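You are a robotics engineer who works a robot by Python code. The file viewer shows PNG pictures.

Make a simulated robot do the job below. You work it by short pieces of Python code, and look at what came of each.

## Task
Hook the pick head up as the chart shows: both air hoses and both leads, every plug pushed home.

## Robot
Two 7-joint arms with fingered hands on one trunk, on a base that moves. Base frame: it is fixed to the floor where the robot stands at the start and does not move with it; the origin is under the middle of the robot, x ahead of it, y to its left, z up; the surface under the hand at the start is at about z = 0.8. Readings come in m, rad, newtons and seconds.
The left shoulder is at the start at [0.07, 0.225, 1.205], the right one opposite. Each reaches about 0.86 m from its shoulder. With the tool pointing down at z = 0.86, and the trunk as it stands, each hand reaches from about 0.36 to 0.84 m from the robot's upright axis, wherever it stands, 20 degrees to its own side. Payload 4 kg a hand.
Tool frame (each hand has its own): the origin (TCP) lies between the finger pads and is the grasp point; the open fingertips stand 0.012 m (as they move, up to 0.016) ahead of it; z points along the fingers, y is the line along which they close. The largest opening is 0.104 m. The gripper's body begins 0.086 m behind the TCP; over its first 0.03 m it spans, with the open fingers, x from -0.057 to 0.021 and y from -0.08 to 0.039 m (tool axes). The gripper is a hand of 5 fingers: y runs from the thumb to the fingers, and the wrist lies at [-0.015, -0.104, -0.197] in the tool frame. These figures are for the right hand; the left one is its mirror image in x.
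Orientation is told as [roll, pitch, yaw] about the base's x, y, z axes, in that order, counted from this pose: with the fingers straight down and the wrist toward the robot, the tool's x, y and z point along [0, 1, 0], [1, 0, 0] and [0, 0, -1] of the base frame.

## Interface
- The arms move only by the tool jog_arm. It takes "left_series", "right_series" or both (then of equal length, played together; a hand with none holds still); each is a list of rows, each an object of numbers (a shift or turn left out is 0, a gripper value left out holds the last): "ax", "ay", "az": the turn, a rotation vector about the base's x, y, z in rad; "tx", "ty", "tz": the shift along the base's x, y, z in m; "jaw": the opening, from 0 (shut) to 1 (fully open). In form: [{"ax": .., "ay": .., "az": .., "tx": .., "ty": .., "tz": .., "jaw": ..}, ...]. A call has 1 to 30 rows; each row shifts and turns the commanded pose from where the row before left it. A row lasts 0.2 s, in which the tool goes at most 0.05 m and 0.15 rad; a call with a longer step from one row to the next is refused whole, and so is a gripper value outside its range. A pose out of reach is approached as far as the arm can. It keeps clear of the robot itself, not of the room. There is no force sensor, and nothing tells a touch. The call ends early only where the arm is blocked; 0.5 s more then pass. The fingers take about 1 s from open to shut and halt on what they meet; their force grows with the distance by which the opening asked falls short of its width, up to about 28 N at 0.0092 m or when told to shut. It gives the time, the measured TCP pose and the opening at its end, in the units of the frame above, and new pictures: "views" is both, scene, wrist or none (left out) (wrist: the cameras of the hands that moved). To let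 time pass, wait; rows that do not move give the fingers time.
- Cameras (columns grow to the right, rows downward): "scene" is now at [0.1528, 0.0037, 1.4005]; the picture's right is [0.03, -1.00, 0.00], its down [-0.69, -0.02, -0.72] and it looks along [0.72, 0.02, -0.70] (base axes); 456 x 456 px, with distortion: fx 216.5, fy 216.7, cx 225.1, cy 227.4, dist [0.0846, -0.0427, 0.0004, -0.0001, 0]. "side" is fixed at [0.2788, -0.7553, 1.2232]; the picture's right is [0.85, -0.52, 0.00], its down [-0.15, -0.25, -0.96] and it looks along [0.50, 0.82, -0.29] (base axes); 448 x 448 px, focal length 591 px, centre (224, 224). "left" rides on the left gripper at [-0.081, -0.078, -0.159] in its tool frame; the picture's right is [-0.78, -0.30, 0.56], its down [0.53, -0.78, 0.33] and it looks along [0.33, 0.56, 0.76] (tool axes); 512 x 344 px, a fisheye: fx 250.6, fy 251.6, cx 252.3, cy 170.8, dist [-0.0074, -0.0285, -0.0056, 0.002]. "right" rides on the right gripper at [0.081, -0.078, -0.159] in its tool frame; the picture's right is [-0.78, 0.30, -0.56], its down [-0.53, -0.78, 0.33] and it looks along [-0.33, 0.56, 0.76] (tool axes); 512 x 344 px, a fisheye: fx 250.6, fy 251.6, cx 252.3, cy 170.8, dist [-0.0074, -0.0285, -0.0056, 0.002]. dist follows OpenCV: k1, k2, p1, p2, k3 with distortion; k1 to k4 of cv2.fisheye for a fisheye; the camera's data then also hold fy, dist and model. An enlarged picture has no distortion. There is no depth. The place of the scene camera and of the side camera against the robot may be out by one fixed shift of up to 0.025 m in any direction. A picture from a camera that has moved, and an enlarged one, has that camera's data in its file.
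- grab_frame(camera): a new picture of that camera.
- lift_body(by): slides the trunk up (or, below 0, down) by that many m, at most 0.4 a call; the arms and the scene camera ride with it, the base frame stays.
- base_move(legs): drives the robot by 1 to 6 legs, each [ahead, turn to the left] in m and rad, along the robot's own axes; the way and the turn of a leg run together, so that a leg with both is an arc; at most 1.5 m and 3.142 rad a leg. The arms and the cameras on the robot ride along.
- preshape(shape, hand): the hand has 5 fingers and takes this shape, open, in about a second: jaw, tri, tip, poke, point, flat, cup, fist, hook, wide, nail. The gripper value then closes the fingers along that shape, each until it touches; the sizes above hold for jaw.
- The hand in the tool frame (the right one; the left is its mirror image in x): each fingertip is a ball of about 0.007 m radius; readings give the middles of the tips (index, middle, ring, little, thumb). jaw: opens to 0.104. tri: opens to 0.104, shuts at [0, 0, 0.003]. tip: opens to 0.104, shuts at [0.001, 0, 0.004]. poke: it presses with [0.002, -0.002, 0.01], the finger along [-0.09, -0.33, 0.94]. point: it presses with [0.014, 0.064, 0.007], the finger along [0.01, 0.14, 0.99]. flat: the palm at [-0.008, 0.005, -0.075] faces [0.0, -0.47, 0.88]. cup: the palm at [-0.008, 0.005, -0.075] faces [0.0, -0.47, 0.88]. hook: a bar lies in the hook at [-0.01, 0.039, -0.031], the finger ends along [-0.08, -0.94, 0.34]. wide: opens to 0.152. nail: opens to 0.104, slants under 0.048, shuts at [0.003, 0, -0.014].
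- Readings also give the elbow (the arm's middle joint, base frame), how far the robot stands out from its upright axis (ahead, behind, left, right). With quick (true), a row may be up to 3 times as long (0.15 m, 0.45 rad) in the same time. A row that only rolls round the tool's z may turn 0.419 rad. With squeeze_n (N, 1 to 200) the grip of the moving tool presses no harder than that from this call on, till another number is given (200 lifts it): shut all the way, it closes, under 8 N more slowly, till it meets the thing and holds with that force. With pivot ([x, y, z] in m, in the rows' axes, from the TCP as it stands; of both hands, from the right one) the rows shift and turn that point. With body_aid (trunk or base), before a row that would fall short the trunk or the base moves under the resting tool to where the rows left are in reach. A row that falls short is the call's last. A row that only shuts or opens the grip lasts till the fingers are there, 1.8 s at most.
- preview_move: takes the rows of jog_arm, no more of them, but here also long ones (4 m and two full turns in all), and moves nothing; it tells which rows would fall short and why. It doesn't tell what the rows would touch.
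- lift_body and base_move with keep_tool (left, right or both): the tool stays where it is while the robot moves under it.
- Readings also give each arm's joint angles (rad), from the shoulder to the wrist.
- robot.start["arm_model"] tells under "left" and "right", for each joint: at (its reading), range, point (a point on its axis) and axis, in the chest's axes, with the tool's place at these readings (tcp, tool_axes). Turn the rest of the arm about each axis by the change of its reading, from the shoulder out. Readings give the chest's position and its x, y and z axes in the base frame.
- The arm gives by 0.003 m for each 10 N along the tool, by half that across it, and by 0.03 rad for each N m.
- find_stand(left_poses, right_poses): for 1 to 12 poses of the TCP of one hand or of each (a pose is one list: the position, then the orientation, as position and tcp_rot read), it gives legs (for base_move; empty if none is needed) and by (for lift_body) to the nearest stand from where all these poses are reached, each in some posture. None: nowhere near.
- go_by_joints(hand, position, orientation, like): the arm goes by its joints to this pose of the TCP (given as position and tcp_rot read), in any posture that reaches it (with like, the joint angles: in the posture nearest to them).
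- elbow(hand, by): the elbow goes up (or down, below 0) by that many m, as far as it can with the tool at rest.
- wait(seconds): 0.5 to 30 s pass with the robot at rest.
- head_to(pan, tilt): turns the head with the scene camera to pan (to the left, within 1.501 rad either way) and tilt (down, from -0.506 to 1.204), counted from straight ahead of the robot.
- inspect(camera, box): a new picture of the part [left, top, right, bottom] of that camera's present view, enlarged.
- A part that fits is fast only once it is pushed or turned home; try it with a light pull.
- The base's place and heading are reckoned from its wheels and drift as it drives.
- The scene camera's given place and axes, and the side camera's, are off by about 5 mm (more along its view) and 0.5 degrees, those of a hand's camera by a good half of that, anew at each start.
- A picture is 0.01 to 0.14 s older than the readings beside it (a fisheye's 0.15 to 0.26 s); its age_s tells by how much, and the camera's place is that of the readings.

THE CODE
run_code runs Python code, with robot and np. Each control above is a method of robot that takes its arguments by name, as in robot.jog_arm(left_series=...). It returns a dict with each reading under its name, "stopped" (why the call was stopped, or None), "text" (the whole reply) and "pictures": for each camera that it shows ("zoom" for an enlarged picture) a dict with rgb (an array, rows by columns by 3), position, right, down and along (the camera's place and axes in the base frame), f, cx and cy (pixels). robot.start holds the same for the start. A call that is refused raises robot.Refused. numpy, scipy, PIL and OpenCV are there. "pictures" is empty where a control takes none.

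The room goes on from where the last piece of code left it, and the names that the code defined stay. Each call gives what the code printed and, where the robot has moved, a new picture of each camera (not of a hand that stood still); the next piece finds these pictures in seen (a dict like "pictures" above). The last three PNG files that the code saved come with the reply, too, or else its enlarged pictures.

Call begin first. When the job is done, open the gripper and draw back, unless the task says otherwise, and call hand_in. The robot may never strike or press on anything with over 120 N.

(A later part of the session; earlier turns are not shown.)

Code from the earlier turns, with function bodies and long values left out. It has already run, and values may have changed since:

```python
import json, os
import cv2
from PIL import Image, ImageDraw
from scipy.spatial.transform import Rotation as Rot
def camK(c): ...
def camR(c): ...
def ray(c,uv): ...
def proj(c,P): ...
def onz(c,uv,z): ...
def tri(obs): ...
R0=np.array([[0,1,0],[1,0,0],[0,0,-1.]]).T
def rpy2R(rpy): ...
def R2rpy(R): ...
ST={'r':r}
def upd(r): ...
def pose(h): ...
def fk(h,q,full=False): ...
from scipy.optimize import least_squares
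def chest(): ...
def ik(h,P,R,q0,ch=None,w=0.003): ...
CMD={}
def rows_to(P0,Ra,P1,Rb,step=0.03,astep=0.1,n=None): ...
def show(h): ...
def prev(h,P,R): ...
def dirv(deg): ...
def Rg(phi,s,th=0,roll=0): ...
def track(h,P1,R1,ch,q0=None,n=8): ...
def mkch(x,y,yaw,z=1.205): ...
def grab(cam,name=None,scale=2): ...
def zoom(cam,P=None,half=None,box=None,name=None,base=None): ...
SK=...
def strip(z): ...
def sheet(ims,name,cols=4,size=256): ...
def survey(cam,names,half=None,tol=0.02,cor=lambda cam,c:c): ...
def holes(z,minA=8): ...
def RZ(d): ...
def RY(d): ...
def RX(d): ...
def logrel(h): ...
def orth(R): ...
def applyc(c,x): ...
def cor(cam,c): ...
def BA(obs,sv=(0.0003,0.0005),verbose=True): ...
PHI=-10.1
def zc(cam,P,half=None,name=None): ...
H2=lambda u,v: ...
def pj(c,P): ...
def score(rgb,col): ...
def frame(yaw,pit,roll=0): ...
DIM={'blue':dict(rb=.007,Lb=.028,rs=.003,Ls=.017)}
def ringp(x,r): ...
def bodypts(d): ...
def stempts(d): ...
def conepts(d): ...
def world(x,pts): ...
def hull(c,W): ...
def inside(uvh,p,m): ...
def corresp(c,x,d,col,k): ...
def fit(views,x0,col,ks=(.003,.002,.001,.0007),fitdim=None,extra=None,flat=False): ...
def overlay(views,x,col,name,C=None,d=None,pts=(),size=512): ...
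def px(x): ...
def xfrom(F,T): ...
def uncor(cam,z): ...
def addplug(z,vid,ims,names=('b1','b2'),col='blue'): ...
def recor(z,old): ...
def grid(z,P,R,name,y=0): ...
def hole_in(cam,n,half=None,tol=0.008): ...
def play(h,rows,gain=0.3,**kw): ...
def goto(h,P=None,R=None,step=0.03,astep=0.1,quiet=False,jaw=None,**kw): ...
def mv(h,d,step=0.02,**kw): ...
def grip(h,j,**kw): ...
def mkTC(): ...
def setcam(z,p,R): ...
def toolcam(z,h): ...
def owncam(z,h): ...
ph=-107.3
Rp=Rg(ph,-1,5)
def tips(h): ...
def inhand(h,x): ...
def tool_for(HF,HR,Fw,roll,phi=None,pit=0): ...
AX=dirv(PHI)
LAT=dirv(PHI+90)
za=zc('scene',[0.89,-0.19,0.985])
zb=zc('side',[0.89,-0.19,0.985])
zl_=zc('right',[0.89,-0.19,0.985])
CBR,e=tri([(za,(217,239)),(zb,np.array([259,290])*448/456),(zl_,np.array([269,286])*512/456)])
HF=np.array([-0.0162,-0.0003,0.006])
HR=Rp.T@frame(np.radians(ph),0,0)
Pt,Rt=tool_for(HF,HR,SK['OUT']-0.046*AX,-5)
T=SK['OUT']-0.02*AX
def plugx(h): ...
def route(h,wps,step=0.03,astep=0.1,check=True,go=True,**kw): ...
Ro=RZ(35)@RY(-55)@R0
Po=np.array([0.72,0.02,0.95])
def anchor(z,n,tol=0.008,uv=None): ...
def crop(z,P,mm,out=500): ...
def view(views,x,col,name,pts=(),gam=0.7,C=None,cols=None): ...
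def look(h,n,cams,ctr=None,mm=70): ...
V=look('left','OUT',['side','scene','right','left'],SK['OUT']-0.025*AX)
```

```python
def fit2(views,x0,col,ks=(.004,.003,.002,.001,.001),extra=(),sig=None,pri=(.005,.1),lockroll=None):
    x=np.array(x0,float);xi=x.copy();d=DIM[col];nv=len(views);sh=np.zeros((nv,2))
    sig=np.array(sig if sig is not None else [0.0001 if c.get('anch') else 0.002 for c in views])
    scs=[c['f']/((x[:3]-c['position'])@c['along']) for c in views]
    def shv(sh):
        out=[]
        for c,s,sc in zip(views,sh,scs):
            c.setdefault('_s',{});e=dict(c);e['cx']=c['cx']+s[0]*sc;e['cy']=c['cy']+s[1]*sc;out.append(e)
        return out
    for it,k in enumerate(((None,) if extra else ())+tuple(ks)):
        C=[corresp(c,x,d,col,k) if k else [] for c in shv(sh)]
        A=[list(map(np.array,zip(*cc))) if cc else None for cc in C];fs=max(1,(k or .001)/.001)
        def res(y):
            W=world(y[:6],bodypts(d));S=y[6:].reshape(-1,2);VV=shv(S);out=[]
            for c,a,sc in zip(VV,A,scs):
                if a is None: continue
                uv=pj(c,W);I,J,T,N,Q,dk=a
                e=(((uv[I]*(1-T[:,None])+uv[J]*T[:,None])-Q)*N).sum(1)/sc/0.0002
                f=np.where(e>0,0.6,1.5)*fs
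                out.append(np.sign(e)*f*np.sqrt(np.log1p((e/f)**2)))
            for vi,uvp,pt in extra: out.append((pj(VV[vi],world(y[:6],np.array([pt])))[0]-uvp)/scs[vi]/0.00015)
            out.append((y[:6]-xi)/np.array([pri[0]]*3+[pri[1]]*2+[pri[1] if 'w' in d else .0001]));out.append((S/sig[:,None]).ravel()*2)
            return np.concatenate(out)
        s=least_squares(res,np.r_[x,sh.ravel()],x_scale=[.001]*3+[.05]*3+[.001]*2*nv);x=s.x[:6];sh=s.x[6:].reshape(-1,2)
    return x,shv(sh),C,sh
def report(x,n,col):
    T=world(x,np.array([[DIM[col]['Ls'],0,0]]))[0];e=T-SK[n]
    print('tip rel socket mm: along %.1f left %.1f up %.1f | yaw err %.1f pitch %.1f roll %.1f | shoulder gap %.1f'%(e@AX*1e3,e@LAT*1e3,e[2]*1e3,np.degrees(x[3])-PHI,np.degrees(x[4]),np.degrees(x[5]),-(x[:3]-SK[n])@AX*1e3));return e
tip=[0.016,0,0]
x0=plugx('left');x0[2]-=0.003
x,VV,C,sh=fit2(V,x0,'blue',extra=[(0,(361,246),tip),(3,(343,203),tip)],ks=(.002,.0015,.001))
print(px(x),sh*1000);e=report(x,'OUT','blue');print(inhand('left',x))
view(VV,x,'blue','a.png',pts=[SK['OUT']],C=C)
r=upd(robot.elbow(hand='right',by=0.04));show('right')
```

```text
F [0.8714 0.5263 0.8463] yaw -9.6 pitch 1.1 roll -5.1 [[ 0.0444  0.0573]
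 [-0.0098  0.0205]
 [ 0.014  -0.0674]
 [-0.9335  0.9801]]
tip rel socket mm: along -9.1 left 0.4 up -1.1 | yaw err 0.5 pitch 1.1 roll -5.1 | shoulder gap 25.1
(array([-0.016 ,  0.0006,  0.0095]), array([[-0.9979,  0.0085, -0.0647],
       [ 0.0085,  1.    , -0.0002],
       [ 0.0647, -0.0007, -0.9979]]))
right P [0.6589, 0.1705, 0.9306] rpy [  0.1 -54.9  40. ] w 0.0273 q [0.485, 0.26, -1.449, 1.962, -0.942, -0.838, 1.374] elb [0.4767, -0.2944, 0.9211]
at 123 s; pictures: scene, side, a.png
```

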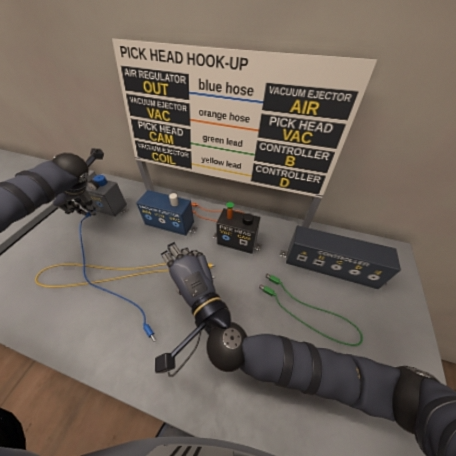

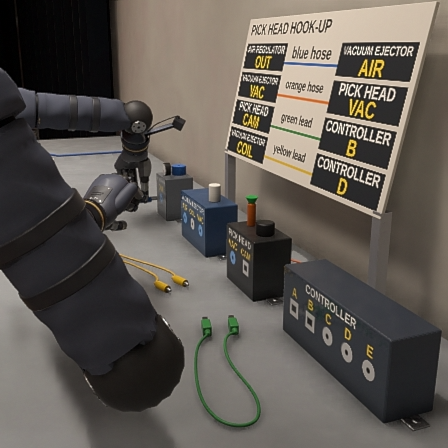

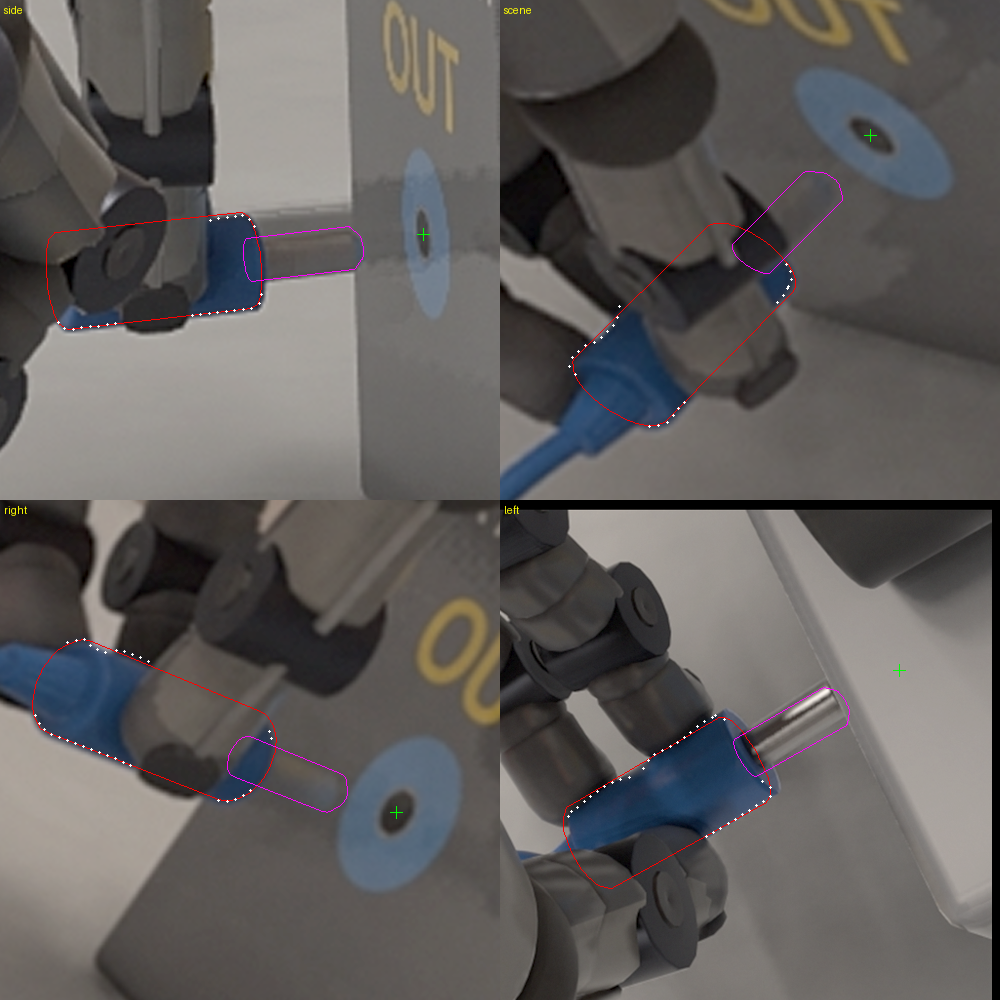

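```python
HF,HR=inhand('left',x)
def correct(h,x,n,col,along,ang=True,step=0.004):
    P,R=CMD[h];hf,hr=inhand(h,x)
    Rw=frame(np.radians(PHI),0,0 if 'w' in DIM[col] else x[5]) if ang else frame(*x[3:])
    R1=Rw@hr.T;Ft=SK[n]+along*AX-Rw[:,0]*DIM[col]['Ls']
    return goto(h,Ft-R1@hf,R1,step=step,astep=0.03,gain=0,quiet=True)
correct('left',x,'OUT','blue',-0.002)
V=look('left','OUT',['side','scene','right','left'],SK['OUT']-0.018*AX)
x,VV,C,sh=fit2(V,plugx('left'),'blue',ks=(.002,.0015,.001),pri=(.003,.03))
print(sh*1000);e=report(x,'OUT','blue')
view(VV[:3],x,'blue','a.png',pts=[SK['OUT']],C=C)
```

```text
anchor side OUT [-0.2  0.4]
no anchor scene
anchor right OUT [2.  1.3]
[[ 0.0176  0.0357]
 [-0.6402 -0.2427]
 [ 0.001  -0.0343]
 [ 0.3409  0.3076]]
tip rel socket mm: along -2.7 left -0.1 up -0.3 | yaw err 0.4 pitch -0.7 roll -5.1 | shoulder gap 18.7
at 124 s; pictures: scene, left, side, a.png
```

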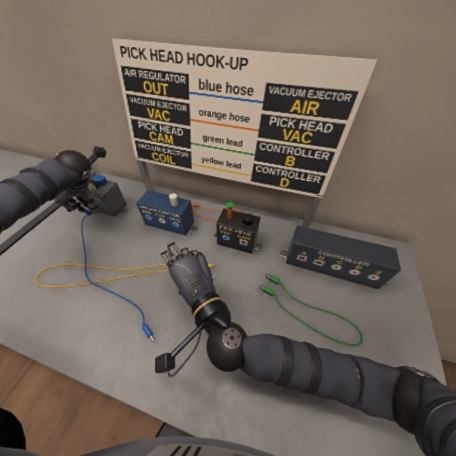

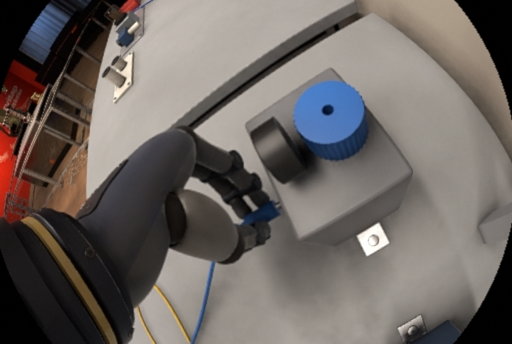

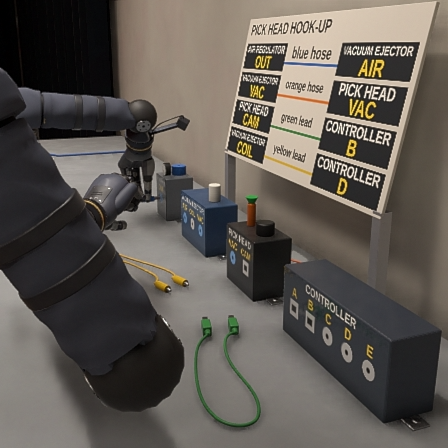

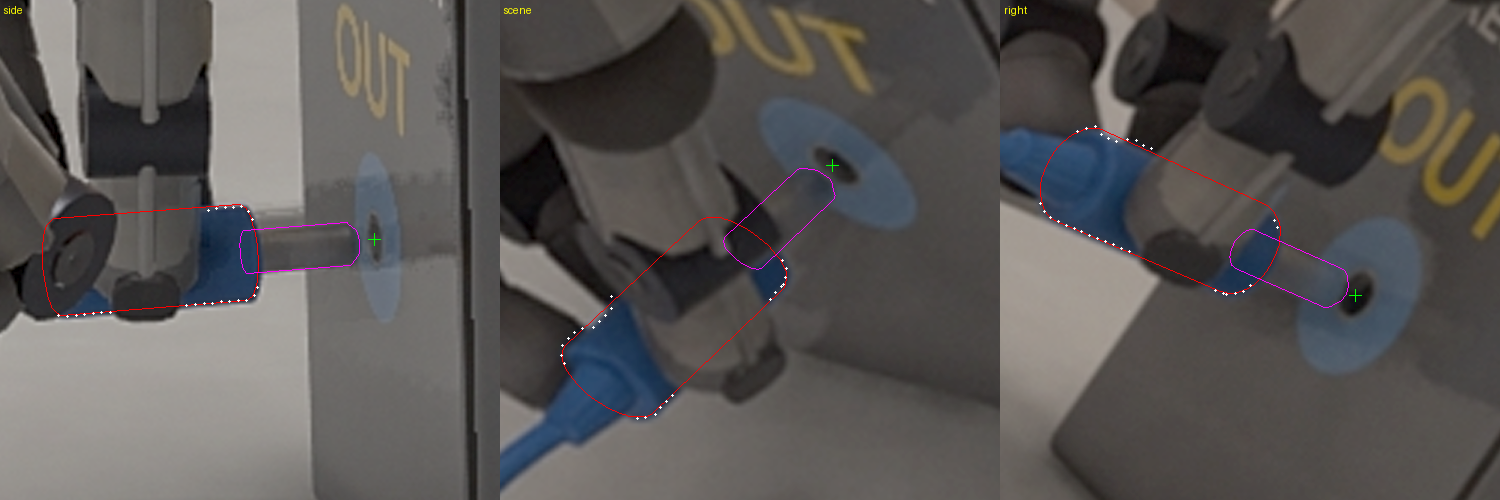

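```python
ANC={'side':np.array([-0.2,0.4])/1e3,'scene':np.array([-0.3,-0.3])/1e3,'right':np.array([2.2,1.4])/1e3}
def useanc(z,n):
    sc=z['f']/((SK[n]-z['position'])@z['along']);d=dict(z);d['cx']+=ANC[z['cam']][0]*sc;d['cy']+=ANC[z['cam']][1]*sc;d['anch']=True;return d
def anchor(z,n,tol=0.008,uv=None):
    p=pj(z,SK[n]);sc=z['f']/((SK[n]-z['position'])@z['along'])
    if uv is None:
        hs=[h for h in holes(z) if np.linalg.norm(h[0]-p)<tol*sc]
        if not hs: print('no anchor',z['cam']);z['anch']=False;return z
        uv=min(hs,key=lambda h:np.linalg.norm(h[0]-p))[0]
    ANC[z['cam']]=(np.array(uv)-p)/sc;print('anchor',z['cam'],n,(ANC[z['cam']]*1000).round(1));return useanc(z,n)
def look(h,n,cams,ctr=None,mm=70,keep=False):
    ctr=SK[n]-0.02*AX if ctr is None else ctr;V=[]
    for cam in cams:
        if cam==h: z=owncam(zc(cam,ctr),h);z['anch']=False
        elif keep:
            z=useanc(zc(cam,ctr),n)
            if cam in('left','right'): z['anch']=False
        else: z=anchor(zc(cam,ctr),n) if n else zc(cam,ctr)
        V.append(crop(z,ctr,mm))
    return V
HF,HR=inhand('left',x)
mv('left',0.010*AX+[0,0,0.0003],step=0.002,gain=0)
V=look('left','OUT',['side','scene','right'],SK['OUT']-0.014*AX,keep=True)
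x,VV,C,sh=fit2(V,plugx('left'),'blue',ks=(.003,.002,.0015,.001),pri=(.003,.03))
print(sh*1000);e=report(x,'OUT','blue');print(inhand('left',x)[0],HF)
view(VV[:3],x,'blue','a.png',pts=[SK['OUT']],C=C)
```

```text
left P [0.8696, 0.5262, 0.8559] rpy [-3.8  4.8 79.5] w 0.0085 q [1.014, 0.878, -1.054, 1.08, 0.668, -1.403, 1.618] elb [0.5215, 0.4653, 1.0977]
[[ 0.0066  0.0027]
 [-0.0037  0.0018]
 [-0.0528 -0.2336]]
tip rel socket mm: along 5.2 left -0.5 up 0.2 | yaw err -3.4 pitch 0.5 roll -5.1 | shoulder gap 10.8
[-0.0132  0.001   0.0095] [-0.0153  0.0004  0.0096]
at 126 s; pictures: scene, left, side, a.png
```

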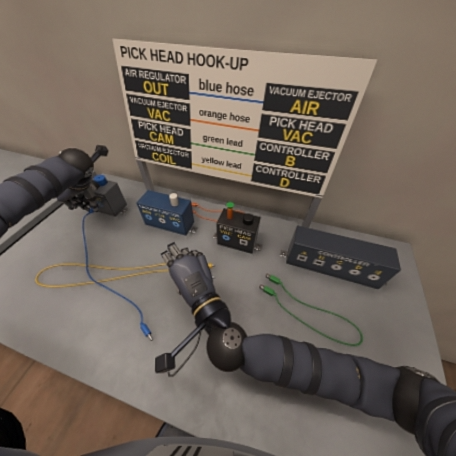

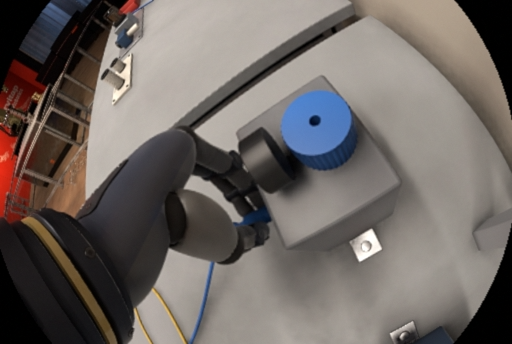

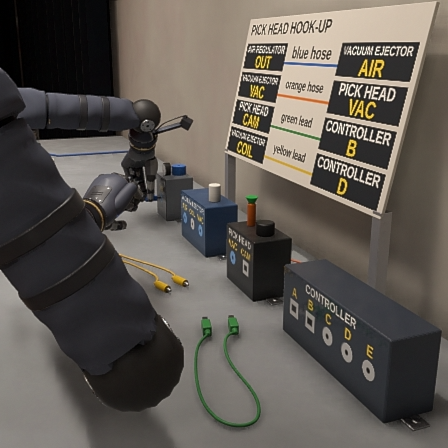

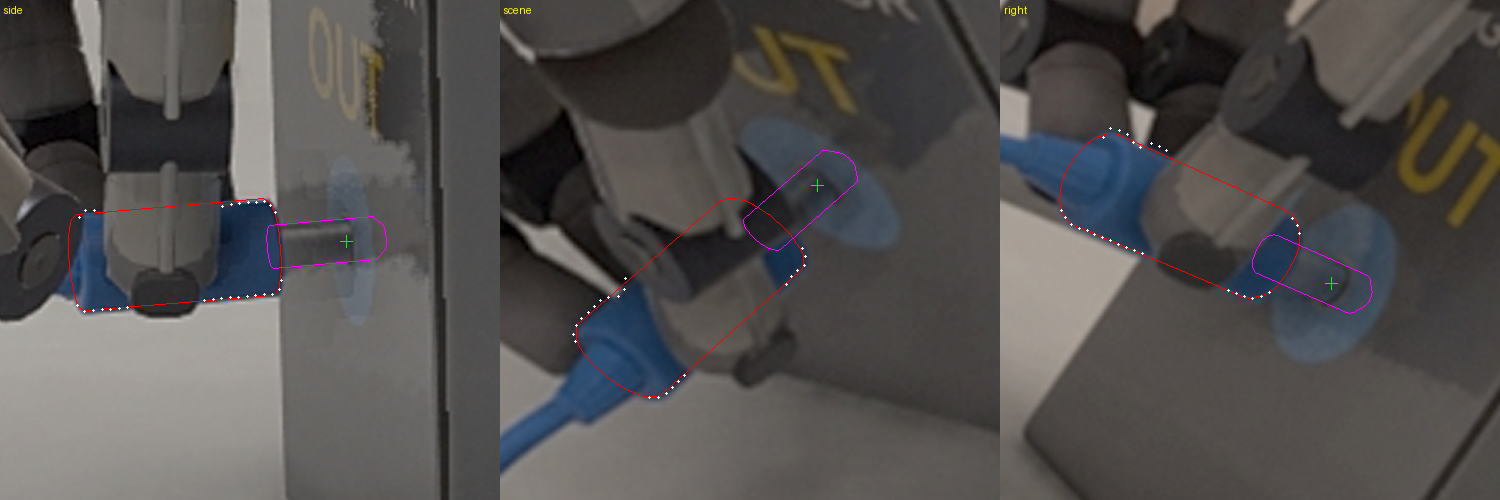

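```python
ims=[]
def step_in(h,n,col,d,cams,x,extra=(0,0,0),mm=70):
    if d or np.any(extra): mv(h,d*AX+np.array(extra),step=0.002,gain=0,quiet=True)
    V=look(h,n,cams,SK[n]-0.014*AX,keep=True,mm=mm)
    best=None
    for fr in (0.9,0.3):
        x0=x.copy();x0[:3]+=fr*d*AX
        o=fit2(V,x0,col,ks=(.003,.002,.0015,.001),pri=(.003,.04));nn=sum(len(c) for c in o[2])
        if best is None or nn>best[0]: best=(nn,o)
    x,VV,C,sh=best[1]
    report(x,n,col);print('  F in hand',inhand(h,x)[0],'tcp lag mm',((pose(h)[0]-CMD[h][0])@AX*1000).round(1),'w',ST['r'][h+'_grip_width'])
    view(VV,x,col,'t.png',pts=[SK[n]],C=C,cols=len(VV));im=Image.open('t.png').copy();os.remove('t.png');return x,im
def stack(ims,name):
    S=Image.new('RGB',(max(i.width for i in ims),sum(i.height for i in ims)));y=0
    for i in ims: S.paste(i,(0,y));y+=i.height
    S.save(name)
x,i1=step_in('left','OUT','blue',0.006,['side','right'],x)
x,i2=step_in('left','OUT','blue',0.005,['side','right'],x)
stack([i1,i2],'a.png')
```

```text
tip rel socket mm: along 8.7 left -3.3 up 0.7 | yaw err -4.6 pitch 0.2 roll -5.1 | shoulder gap 7.2
  F in hand [-0.0109 -0.0015  0.0089] tcp lag mm -2.7 w 0.0077
tip rel socket mm: along 10.2 left -2.2 up 0.6 | yaw err -5.0 pitch 0.4 roll -5.1 | shoulder gap 5.7
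  F in hand [-0.0073 -0.0003  0.0088] tcp lag mm -4.5 w 0.0078
at 128 s; pictures: scene, left, side, a.png
```

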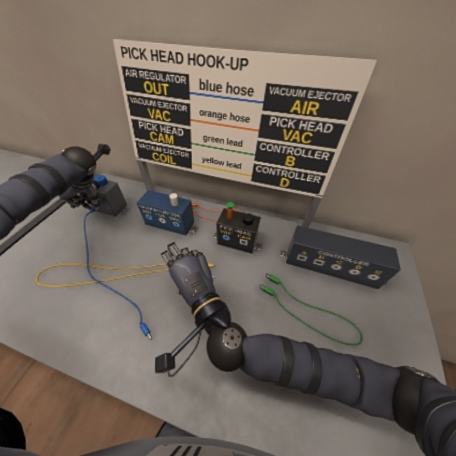

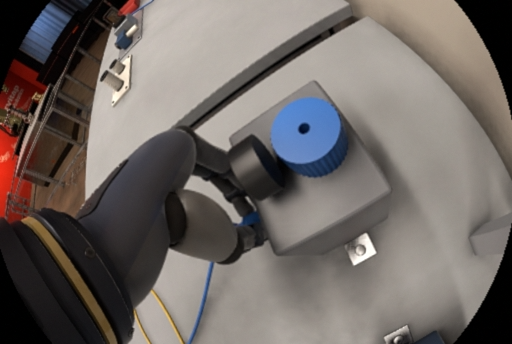

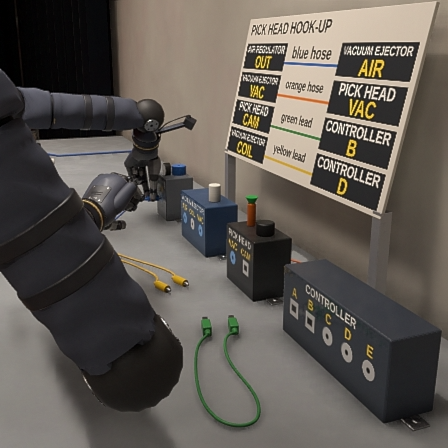

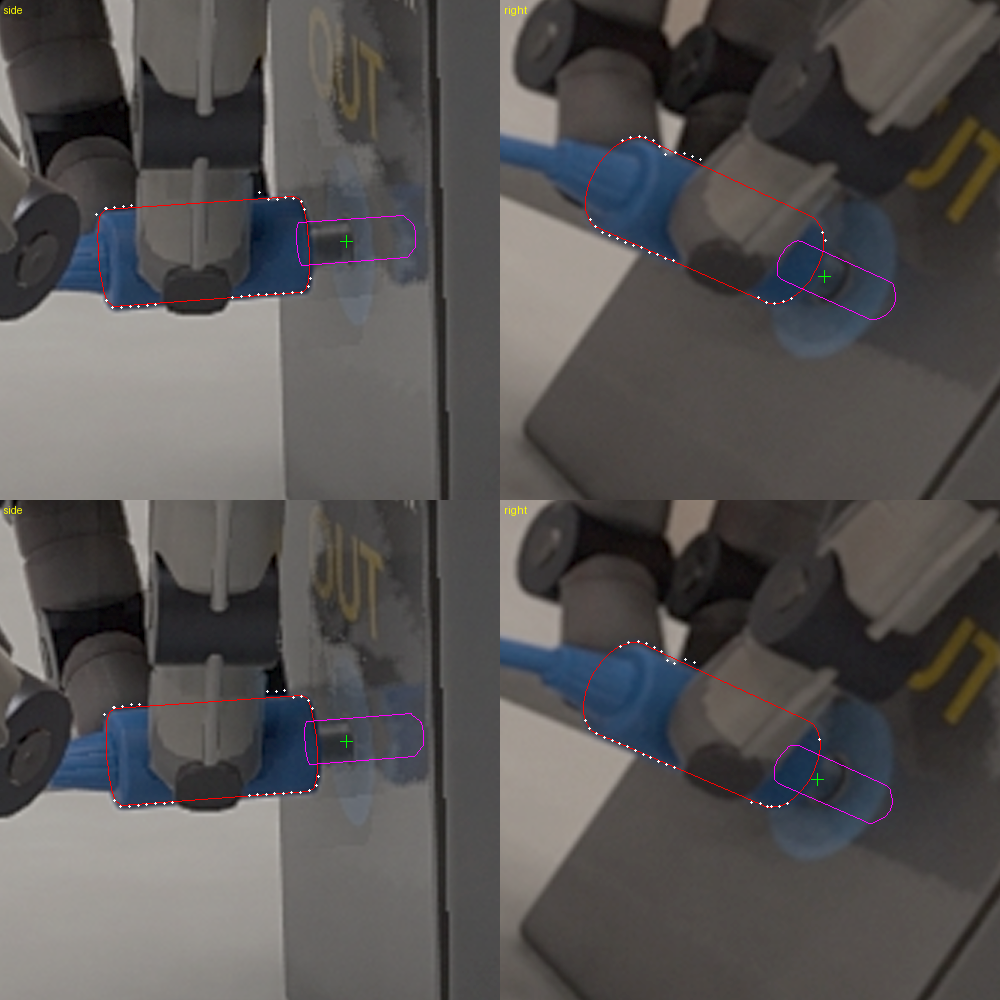

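```python
show('left');print(CMD['left'][0],np.degrees(R2rpy(CMD['left'][1])),ST['r']['left_fingertips'])
ctr=SK['OUT']-0.01*AX+[0,0,0.03]
V=[crop(zc('side',ctr),ctr,130,600),crop(zc('right',ctr),ctr,130,600),crop(zc('scene',ctr),ctr,130,600),crop(zc('left',ctr-[0,0,.03],60),ctr-[0,0,.03],90,600)]
view(V,None,'blue','a.png',gam=0.6)
```

```text
left P [0.8784, 0.5261, 0.8557] rpy [-3.6  5.  79.6] w 0.0078 q [1.033, 0.845, -1.054, 1.026, 0.66, -1.401, 1.597] elb [0.5278, 0.4617, 1.0957]
[0.8827 0.5243 0.8564] [-3.7546  5.068  79.4086] [[-0.0078, 0.0103, 0.0036], [0.0087, 0.0101, 0.0031], [0.0254, -0.0039, -0.0661], [0.0366, -0.0061, -0.0712], [0.0028, -0.0118, 0.0034]]
at 128 s; pictures: a.png
```

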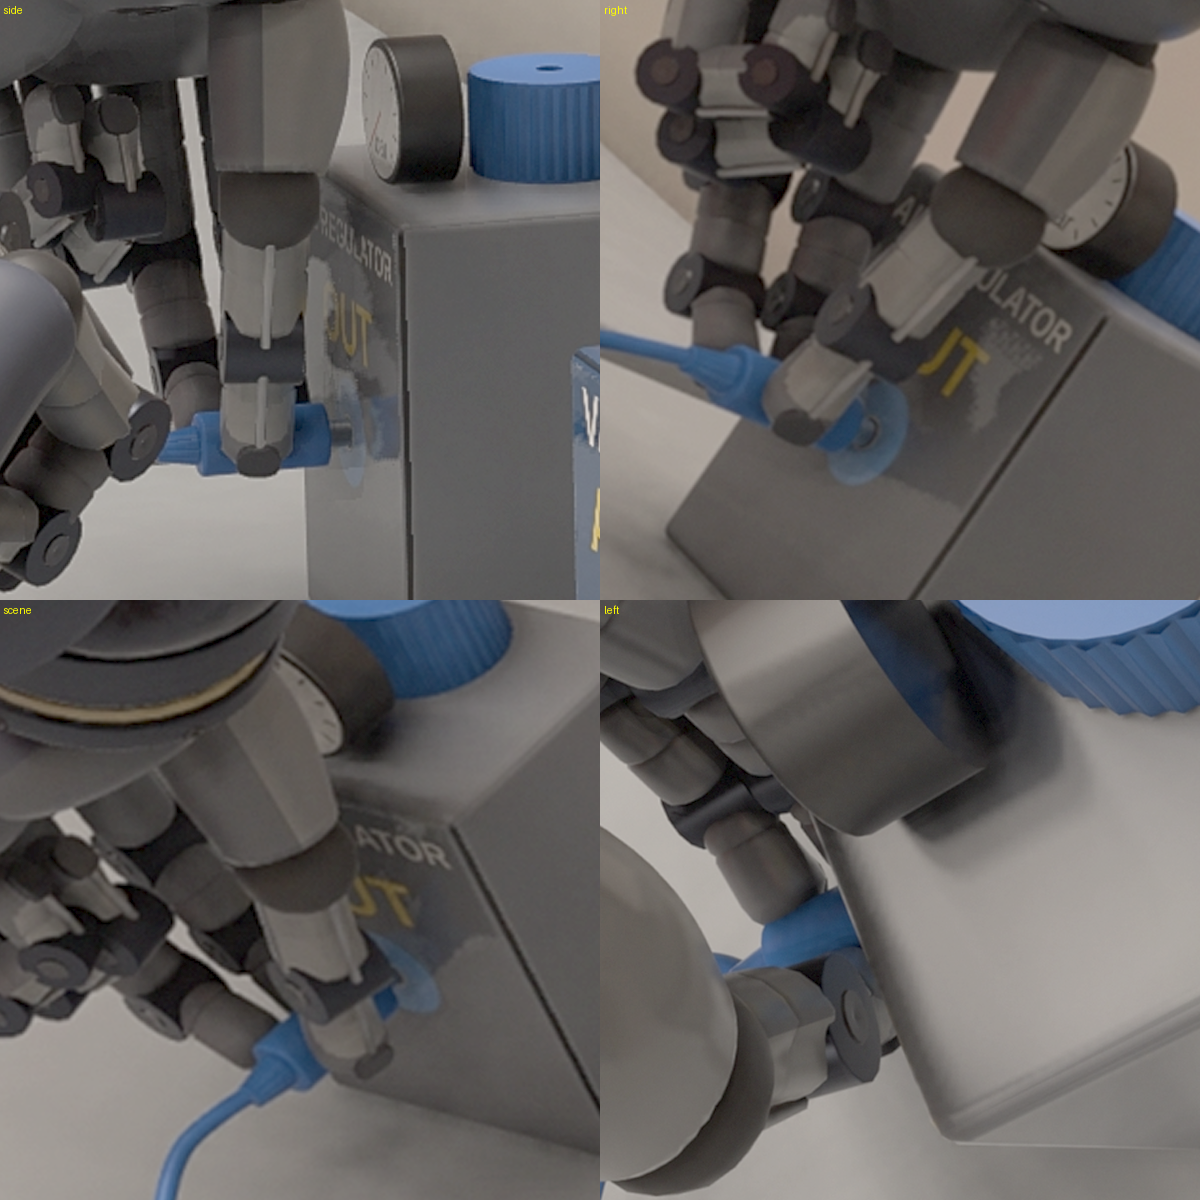

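```python
def gapfit(n,col,cams,g0,mm=70,yaw0=0):
    # plug assumed on the socket axis; search the gap
    ctr=SK[n]-0.014*AX;V=[crop(useanc(zc(c,ctr),n),ctr,mm) for c in cams]
    for v in V:
        if v['cam'] in('left','right'): v['anch']=False
    best=None
    for g in np.atleast_1d(g0):
        x0=np.r_[SK[n]-g*AX,np.radians(PHI+yaw0),0,0]
        o=fit2(V,x0,col,ks=(.003,.002,.0015,.001),pri=(.003,.06));nn=sum(len(c) for c in o[2])
        if best is None or nn>best[0]: best=(nn,o)
    x,VV,C,sh=best[1];report(x,n,col)
    view(VV,x,col,'t.png',pts=[SK[n]],C=C,cols=len(VV));im=Image.open('t.png').copy();os.remove('t.png');return x,im
ims=[]
for d in(-0.003,-0.003):
    mv('left',d*AX,step=0.002,gain=0,quiet=True);print('lag',((pose('left')[0]-CMD['left'][0])@AX*1000).round(1),ST['r']['left_fingertips'][4])
    x,im=gapfit('OUT','blue',['side','scene'],0.006)
ims.append(im)
grip('left',0.2)
x,im=gapfit('OUT','blue',['side','scene'],0.006);ims.append(im)
stack(ims,'a.png')
```

```text
lag -2.9 [0.0013, -0.0123, 0.0025]
tip rel socket mm: along 10.5 left -1.1 up 0.4 | yaw err -2.1 pitch 0.3 roll 0.0 | shoulder gap 5.5
lag -0.5 [0.0014, -0.0123, 0.003]
tip rel socket mm: along 10.6 left -1.2 up 0.5 | yaw err -1.2 pitch 1.1 roll -0.0 | shoulder gap 5.3
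width 0.0211 [[-0.0089, 0.0166, 0.0046], [0.009, 0.0171, 0.004]] [0.0005, -0.0186, 0.0024]
tip rel socket mm: along 10.7 left 2.0 up -0.3 | yaw err 3.8 pitch 0.5 roll 0.0 | shoulder gap 5.3
at 131 s; pictures: scene, left, side, a.png
```

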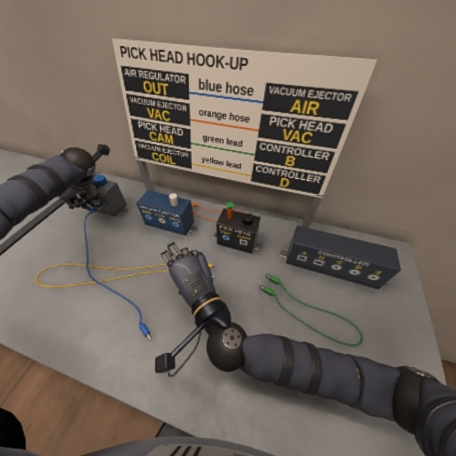

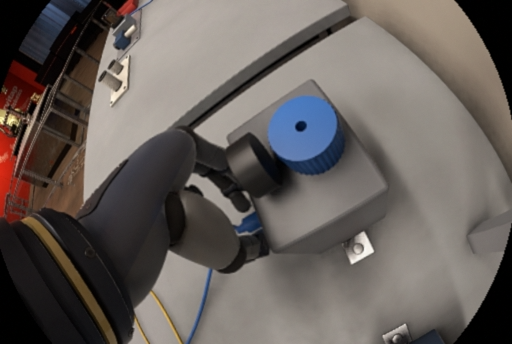

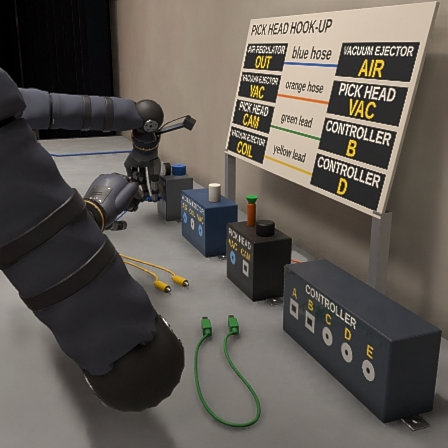

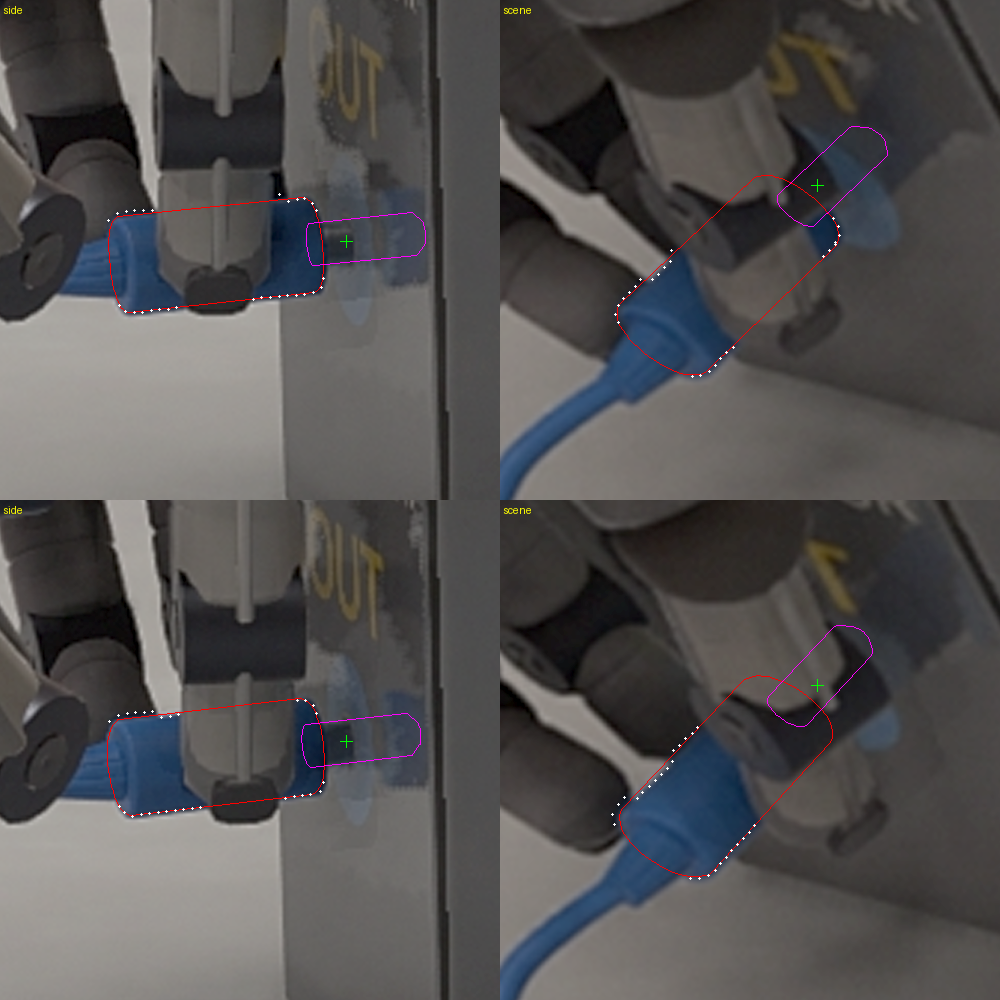

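```python
def regrip_pose(n,gap,back,th,roll,s,zt=0.006):
    R=Rg(PHI,s,th,roll);F=SK[n]-gap*AX
    return F-back*AX-zt*R[:,2],R
Pt,Rt=regrip_pose('OUT',0.0053,0.018,15,-5,-1)
print(Pt,CMD['left'][0])
goto('left',Pt,Rt,step=0.003,astep=0.04,gain=0.3)
x,i0=gapfit('OUT','blue',['side','scene'],0.005)
grip('left',0.0,squeeze_n=25)
x,i1=gapfit('OUT','blue',['side','scene'],0.005)
stack([i0,i1],'a.png')
```

```text
[0.8717 0.5265 0.8535] [0.8768 0.5254 0.8564]
left P [0.8716, 0.5253, 0.8527] rpy [-15.4   4.8  79.7] w 0.0211 q [0.922, 0.988, -1.042, 1.251, 0.656, -1.251, 1.826] elb [0.4895, 0.4916, 1.0972]
tip rel socket mm: along 11.1 left -0.1 up 0.8 | yaw err 0.3 pitch 2.6 roll 0.0 | shoulder gap 4.9
width 0.0083 [[-0.0095, 0.0104, 0.0029], [0.0057, 0.0104, 0.0021]] [-0.0007, -0.0126, 0.0018]
tip rel socket mm: along 10.9 left -1.3 up 1.0 | yaw err -1.9 pitch 1.6 roll -0.0 | shoulder gap 5.1
at 134 s; pictures: scene, left, side, a.png
```

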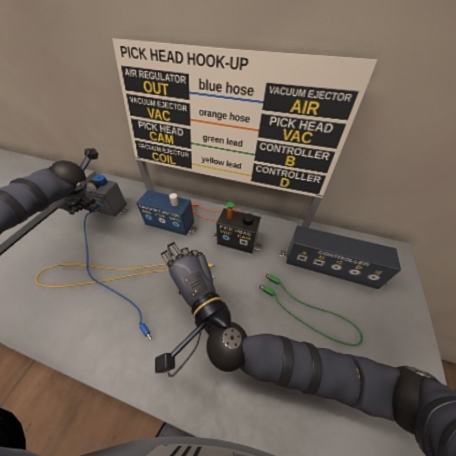

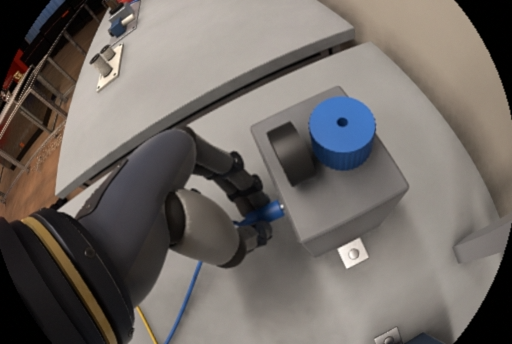

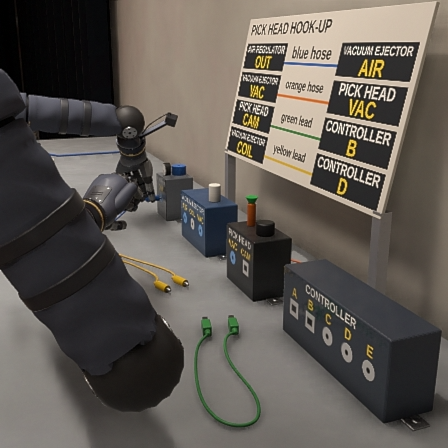

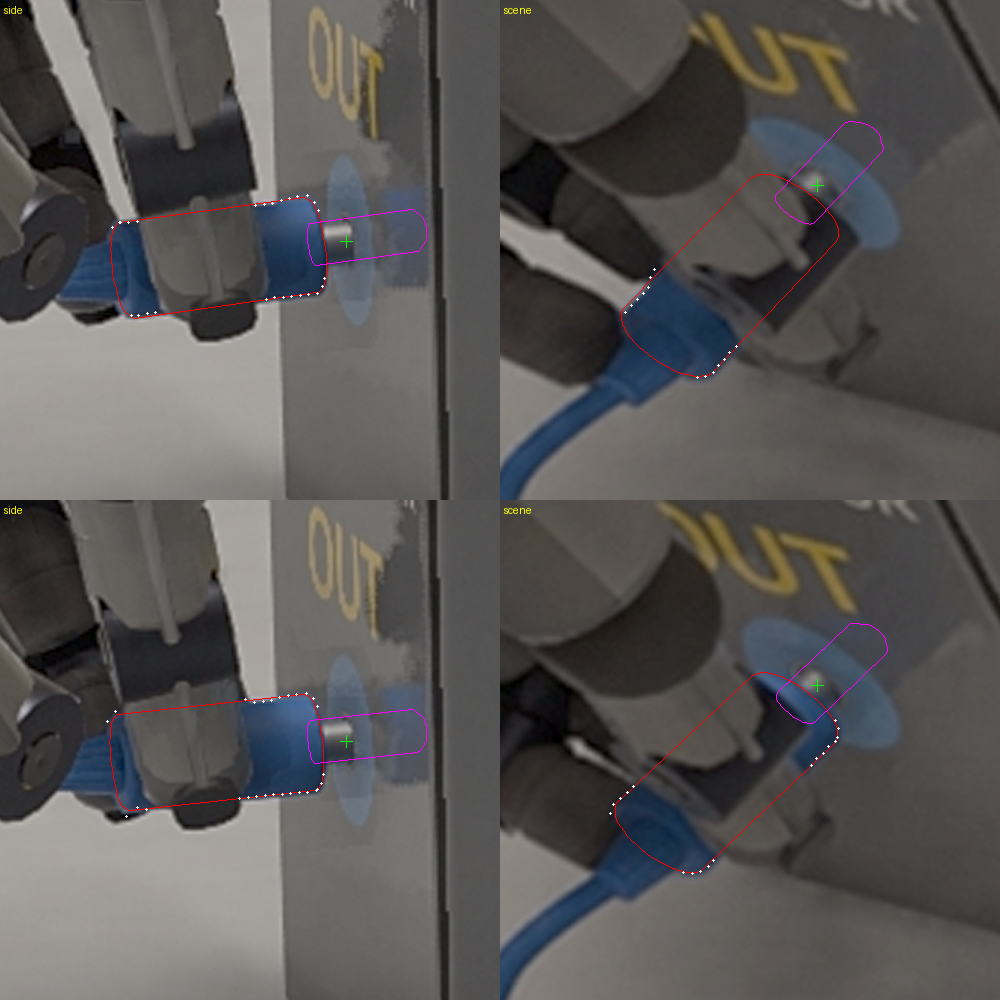

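```python
ims=[];g=0.005
def lag(h): return ((CMD[h][0]-pose(h)[0])@AX*1000).round(1)
for i in range(4):
    mv('left',0.002*AX,step=0.001,gain=0,quiet=True);print('lag',lag('left'),ST['r']['left_fingertips'][0],ST['r']['left_fingertips'][4])
    x,im=gapfit('OUT','blue',['side','scene'],[g,g-0.002]);g=-(x[:3]-SK['OUT'])@AX
    if i%2: ims.append(im)
stack(ims,'a.png')
```

```text
lag 1.7 [-0.0095, 0.0104, 0.0029] [-0.0006, -0.0119, 0.0027]
tip rel socket mm: along 11.0 left -0.5 up 0.7 | yaw err -0.5 pitch 1.1 roll -0.0 | shoulder gap 5.0
lag 3.4 [-0.0095, 0.0104, 0.0029] [-0.0005, -0.0125, 0.0027]
tip rel socket mm: along 11.1 left -0.5 up 0.6 | yaw err -2.1 pitch 1.3 roll -0.0 | shoulder gap 4.9
lag 4.0 [-0.009, 0.0093, 0.0025] [-0.0005, -0.0125, 0.0027]
tip rel socket mm: along 11.4 left -0.6 up 0.4 | yaw err -1.9 pitch 0.7 roll -0.0 | shoulder gap 4.6
lag 5.3 [-0.009, 0.0093, 0.0025] [-0.0005, -0.0125, 0.0027]
tip rel socket mm: along 12.0 left -0.6 up 0.5 | yaw err -2.4 pitch 1.2 roll -0.0 | shoulder gap 4.0
at 138 s; pictures: scene, left, side, a.png
```

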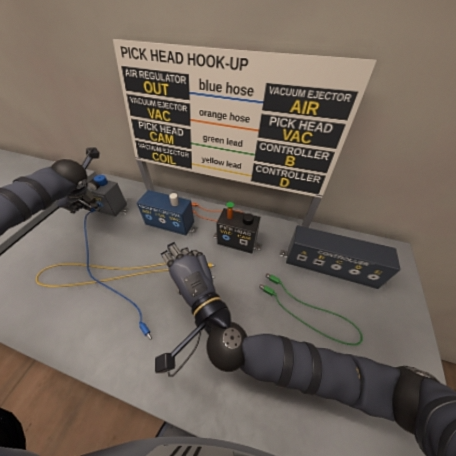

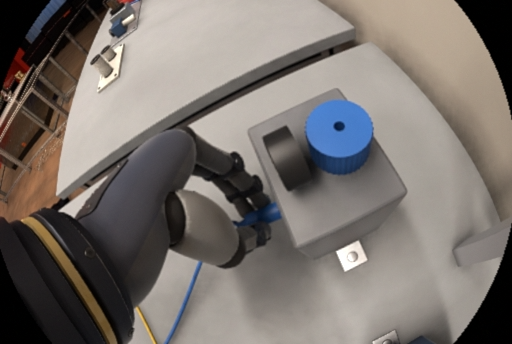

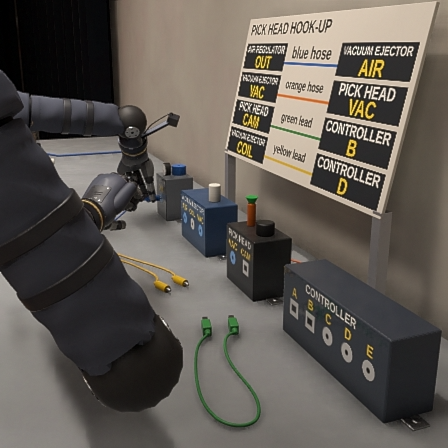

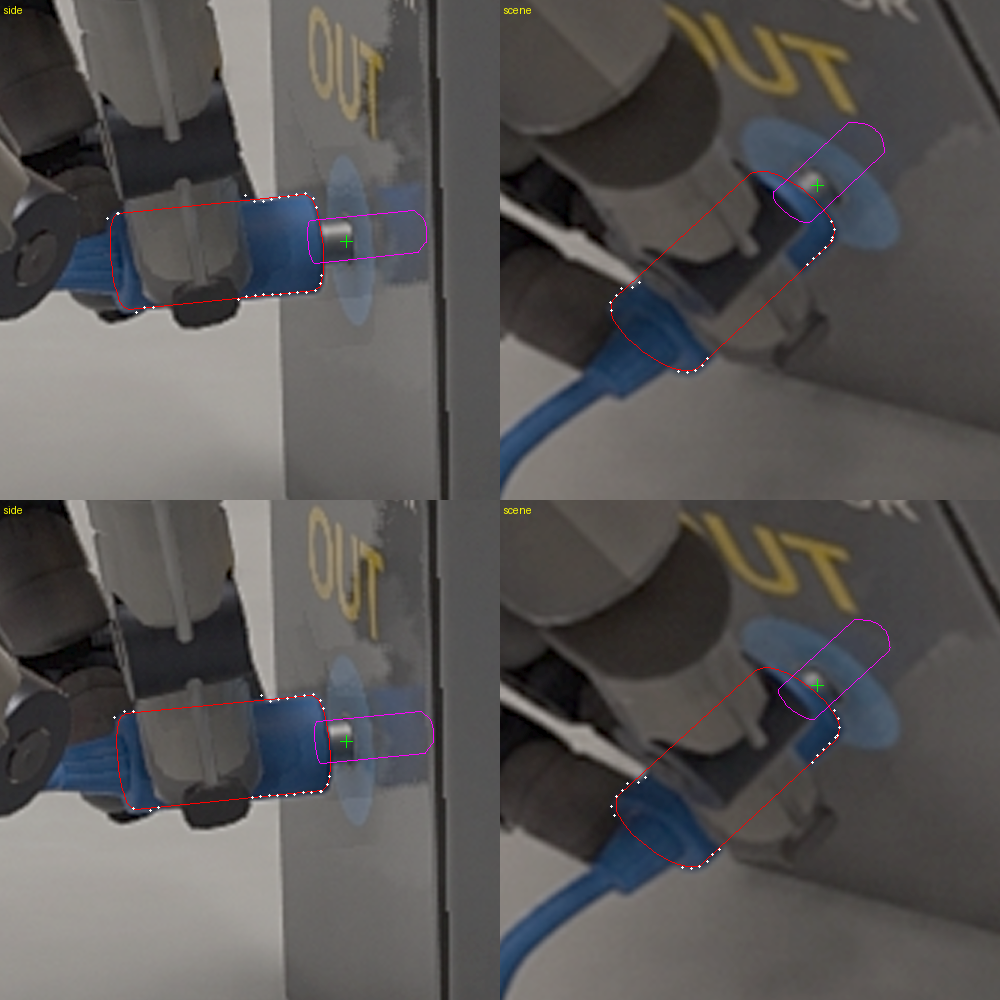

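```python
ims=[]
def devs(h):
    P,R=pose(h);Pc,Rc=CMD[h];d=(Pc-P)*1000;return 'lag ax %.1f lat %.1f z %.1f rot'%(d@AX,d@LAT,d[2]),(Rot.from_matrix(R@Rc.T).as_rotvec()*1000).round(0),'chest',ST['r']['chest position']
print(*devs('left'))
for i in range(3):
    mv('left',0.002*AX,step=0.001,gain=0,quiet=True);print(*devs('left'))
    x,im=gapfit('OUT','blue',['side','scene'],[g,g-0.002,g-.004]);g=-(x[:3]-SK['OUT'])@AX
    if g<0.0008: break
ims.append(im)
stack(ims,'a.png')
```

```text
lag ax 5.3 lat -1.8 z -0.3 rot [1. 6. 5.] chest [0.2512, -0.0005, 1.2064]
lag ax 3.2 lat -0.7 z 1.7 rot [2. 4. 4.] chest [0.252, -0.0006, 1.2064]
tip rel socket mm: along 15.8 left -1.0 up 0.3 | yaw err -2.2 pitch 0.7 roll -0.0 | shoulder gap 0.2
at 138 s; pictures: scene, left, side, a.png
```

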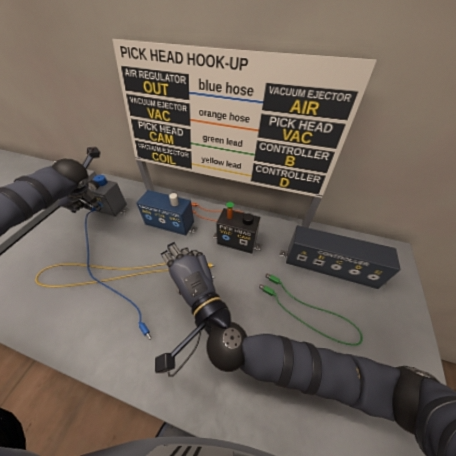

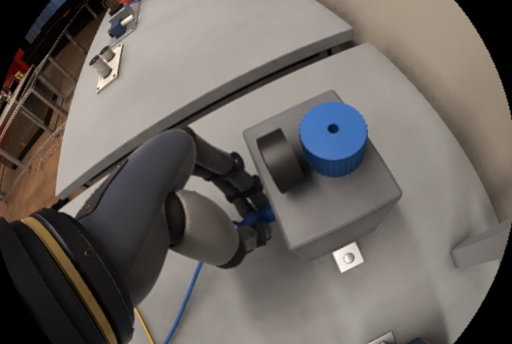

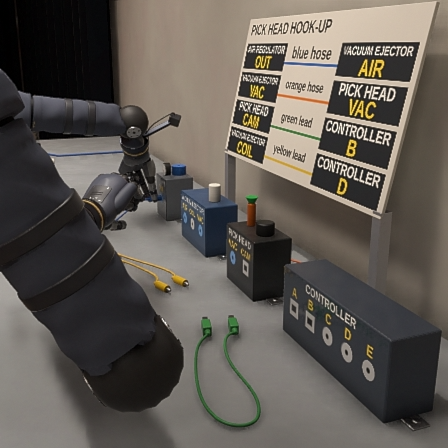

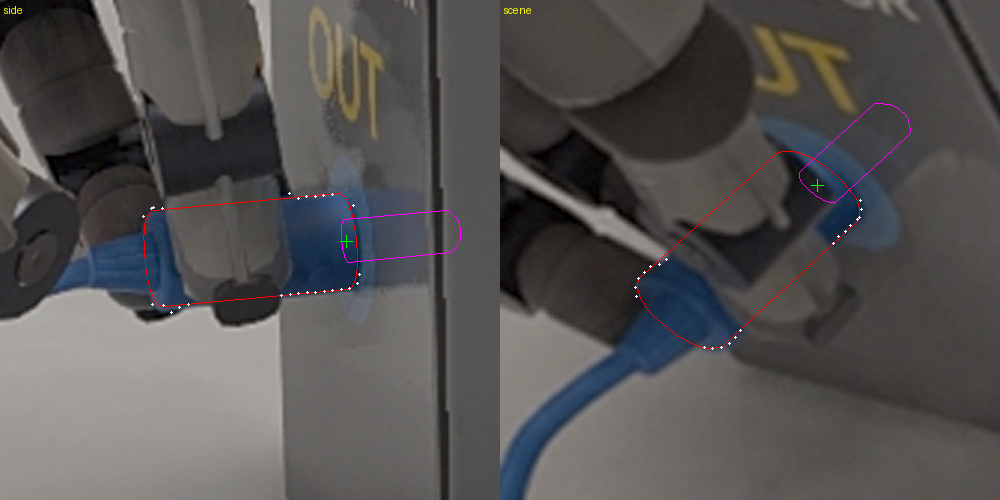

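```python
mv('left',0.001*AX,step=0.001,gain=0,quiet=True);x,i0=gapfit('OUT','blue',['side','scene'],0)
mv('left',-0.0075*AX,step=0.002,gain=0,quiet=True);print(*devs('left'));x,i0=gapfit('OUT','blue',['side','scene'],0)
mv('left',0.002*AX,step=0.002,gain=0,quiet=True)
grip('left',0.24)
mv('left',-0.008*AX+[0,0,0.03],step=0.008,quiet=True)
mv('left',-0.06*AX+[0,0,0.03],step=0.02)
x,i1=gapfit('OUT','blue',['side','scene','right'],0)
stack([i1],'a.png')
```

```text
tip rel socket mm: along 16.5 left -0.3 up 0.5 | yaw err -0.9 pitch 1.1 roll -0.0 | shoulder gap -0.5
lag ax -2.4 lat 0.3 z -0.7 rot [-0. -2. -3.] chest [0.2548, -0.0011, 1.2081]
tip rel socket mm: along 16.4 left -0.8 up 0.9 | yaw err -1.7 pitch 1.7 roll 0.0 | shoulder gap -0.4
width 0.0267 [[-0.0084, 0.0188, 0.004], [0.0077, 0.0197, 0.0047]] [0.0, -0.0212, 0.0029]
left P [0.8115, 0.5373, 0.9129] rpy [-15.2   4.8  79.9] w 0.0267 q [0.866, 1.225, -0.965, 1.569, 0.747, -1.361, 1.862] elb [0.427, 0.5287, 1.135]
tip rel socket mm: along 16.4 left -0.6 up 0.5 | yaw err -0.1 pitch 0.3 roll 0.0 | shoulder gap -0.4
at 145 s; pictures: scene, left, side, a.png
```

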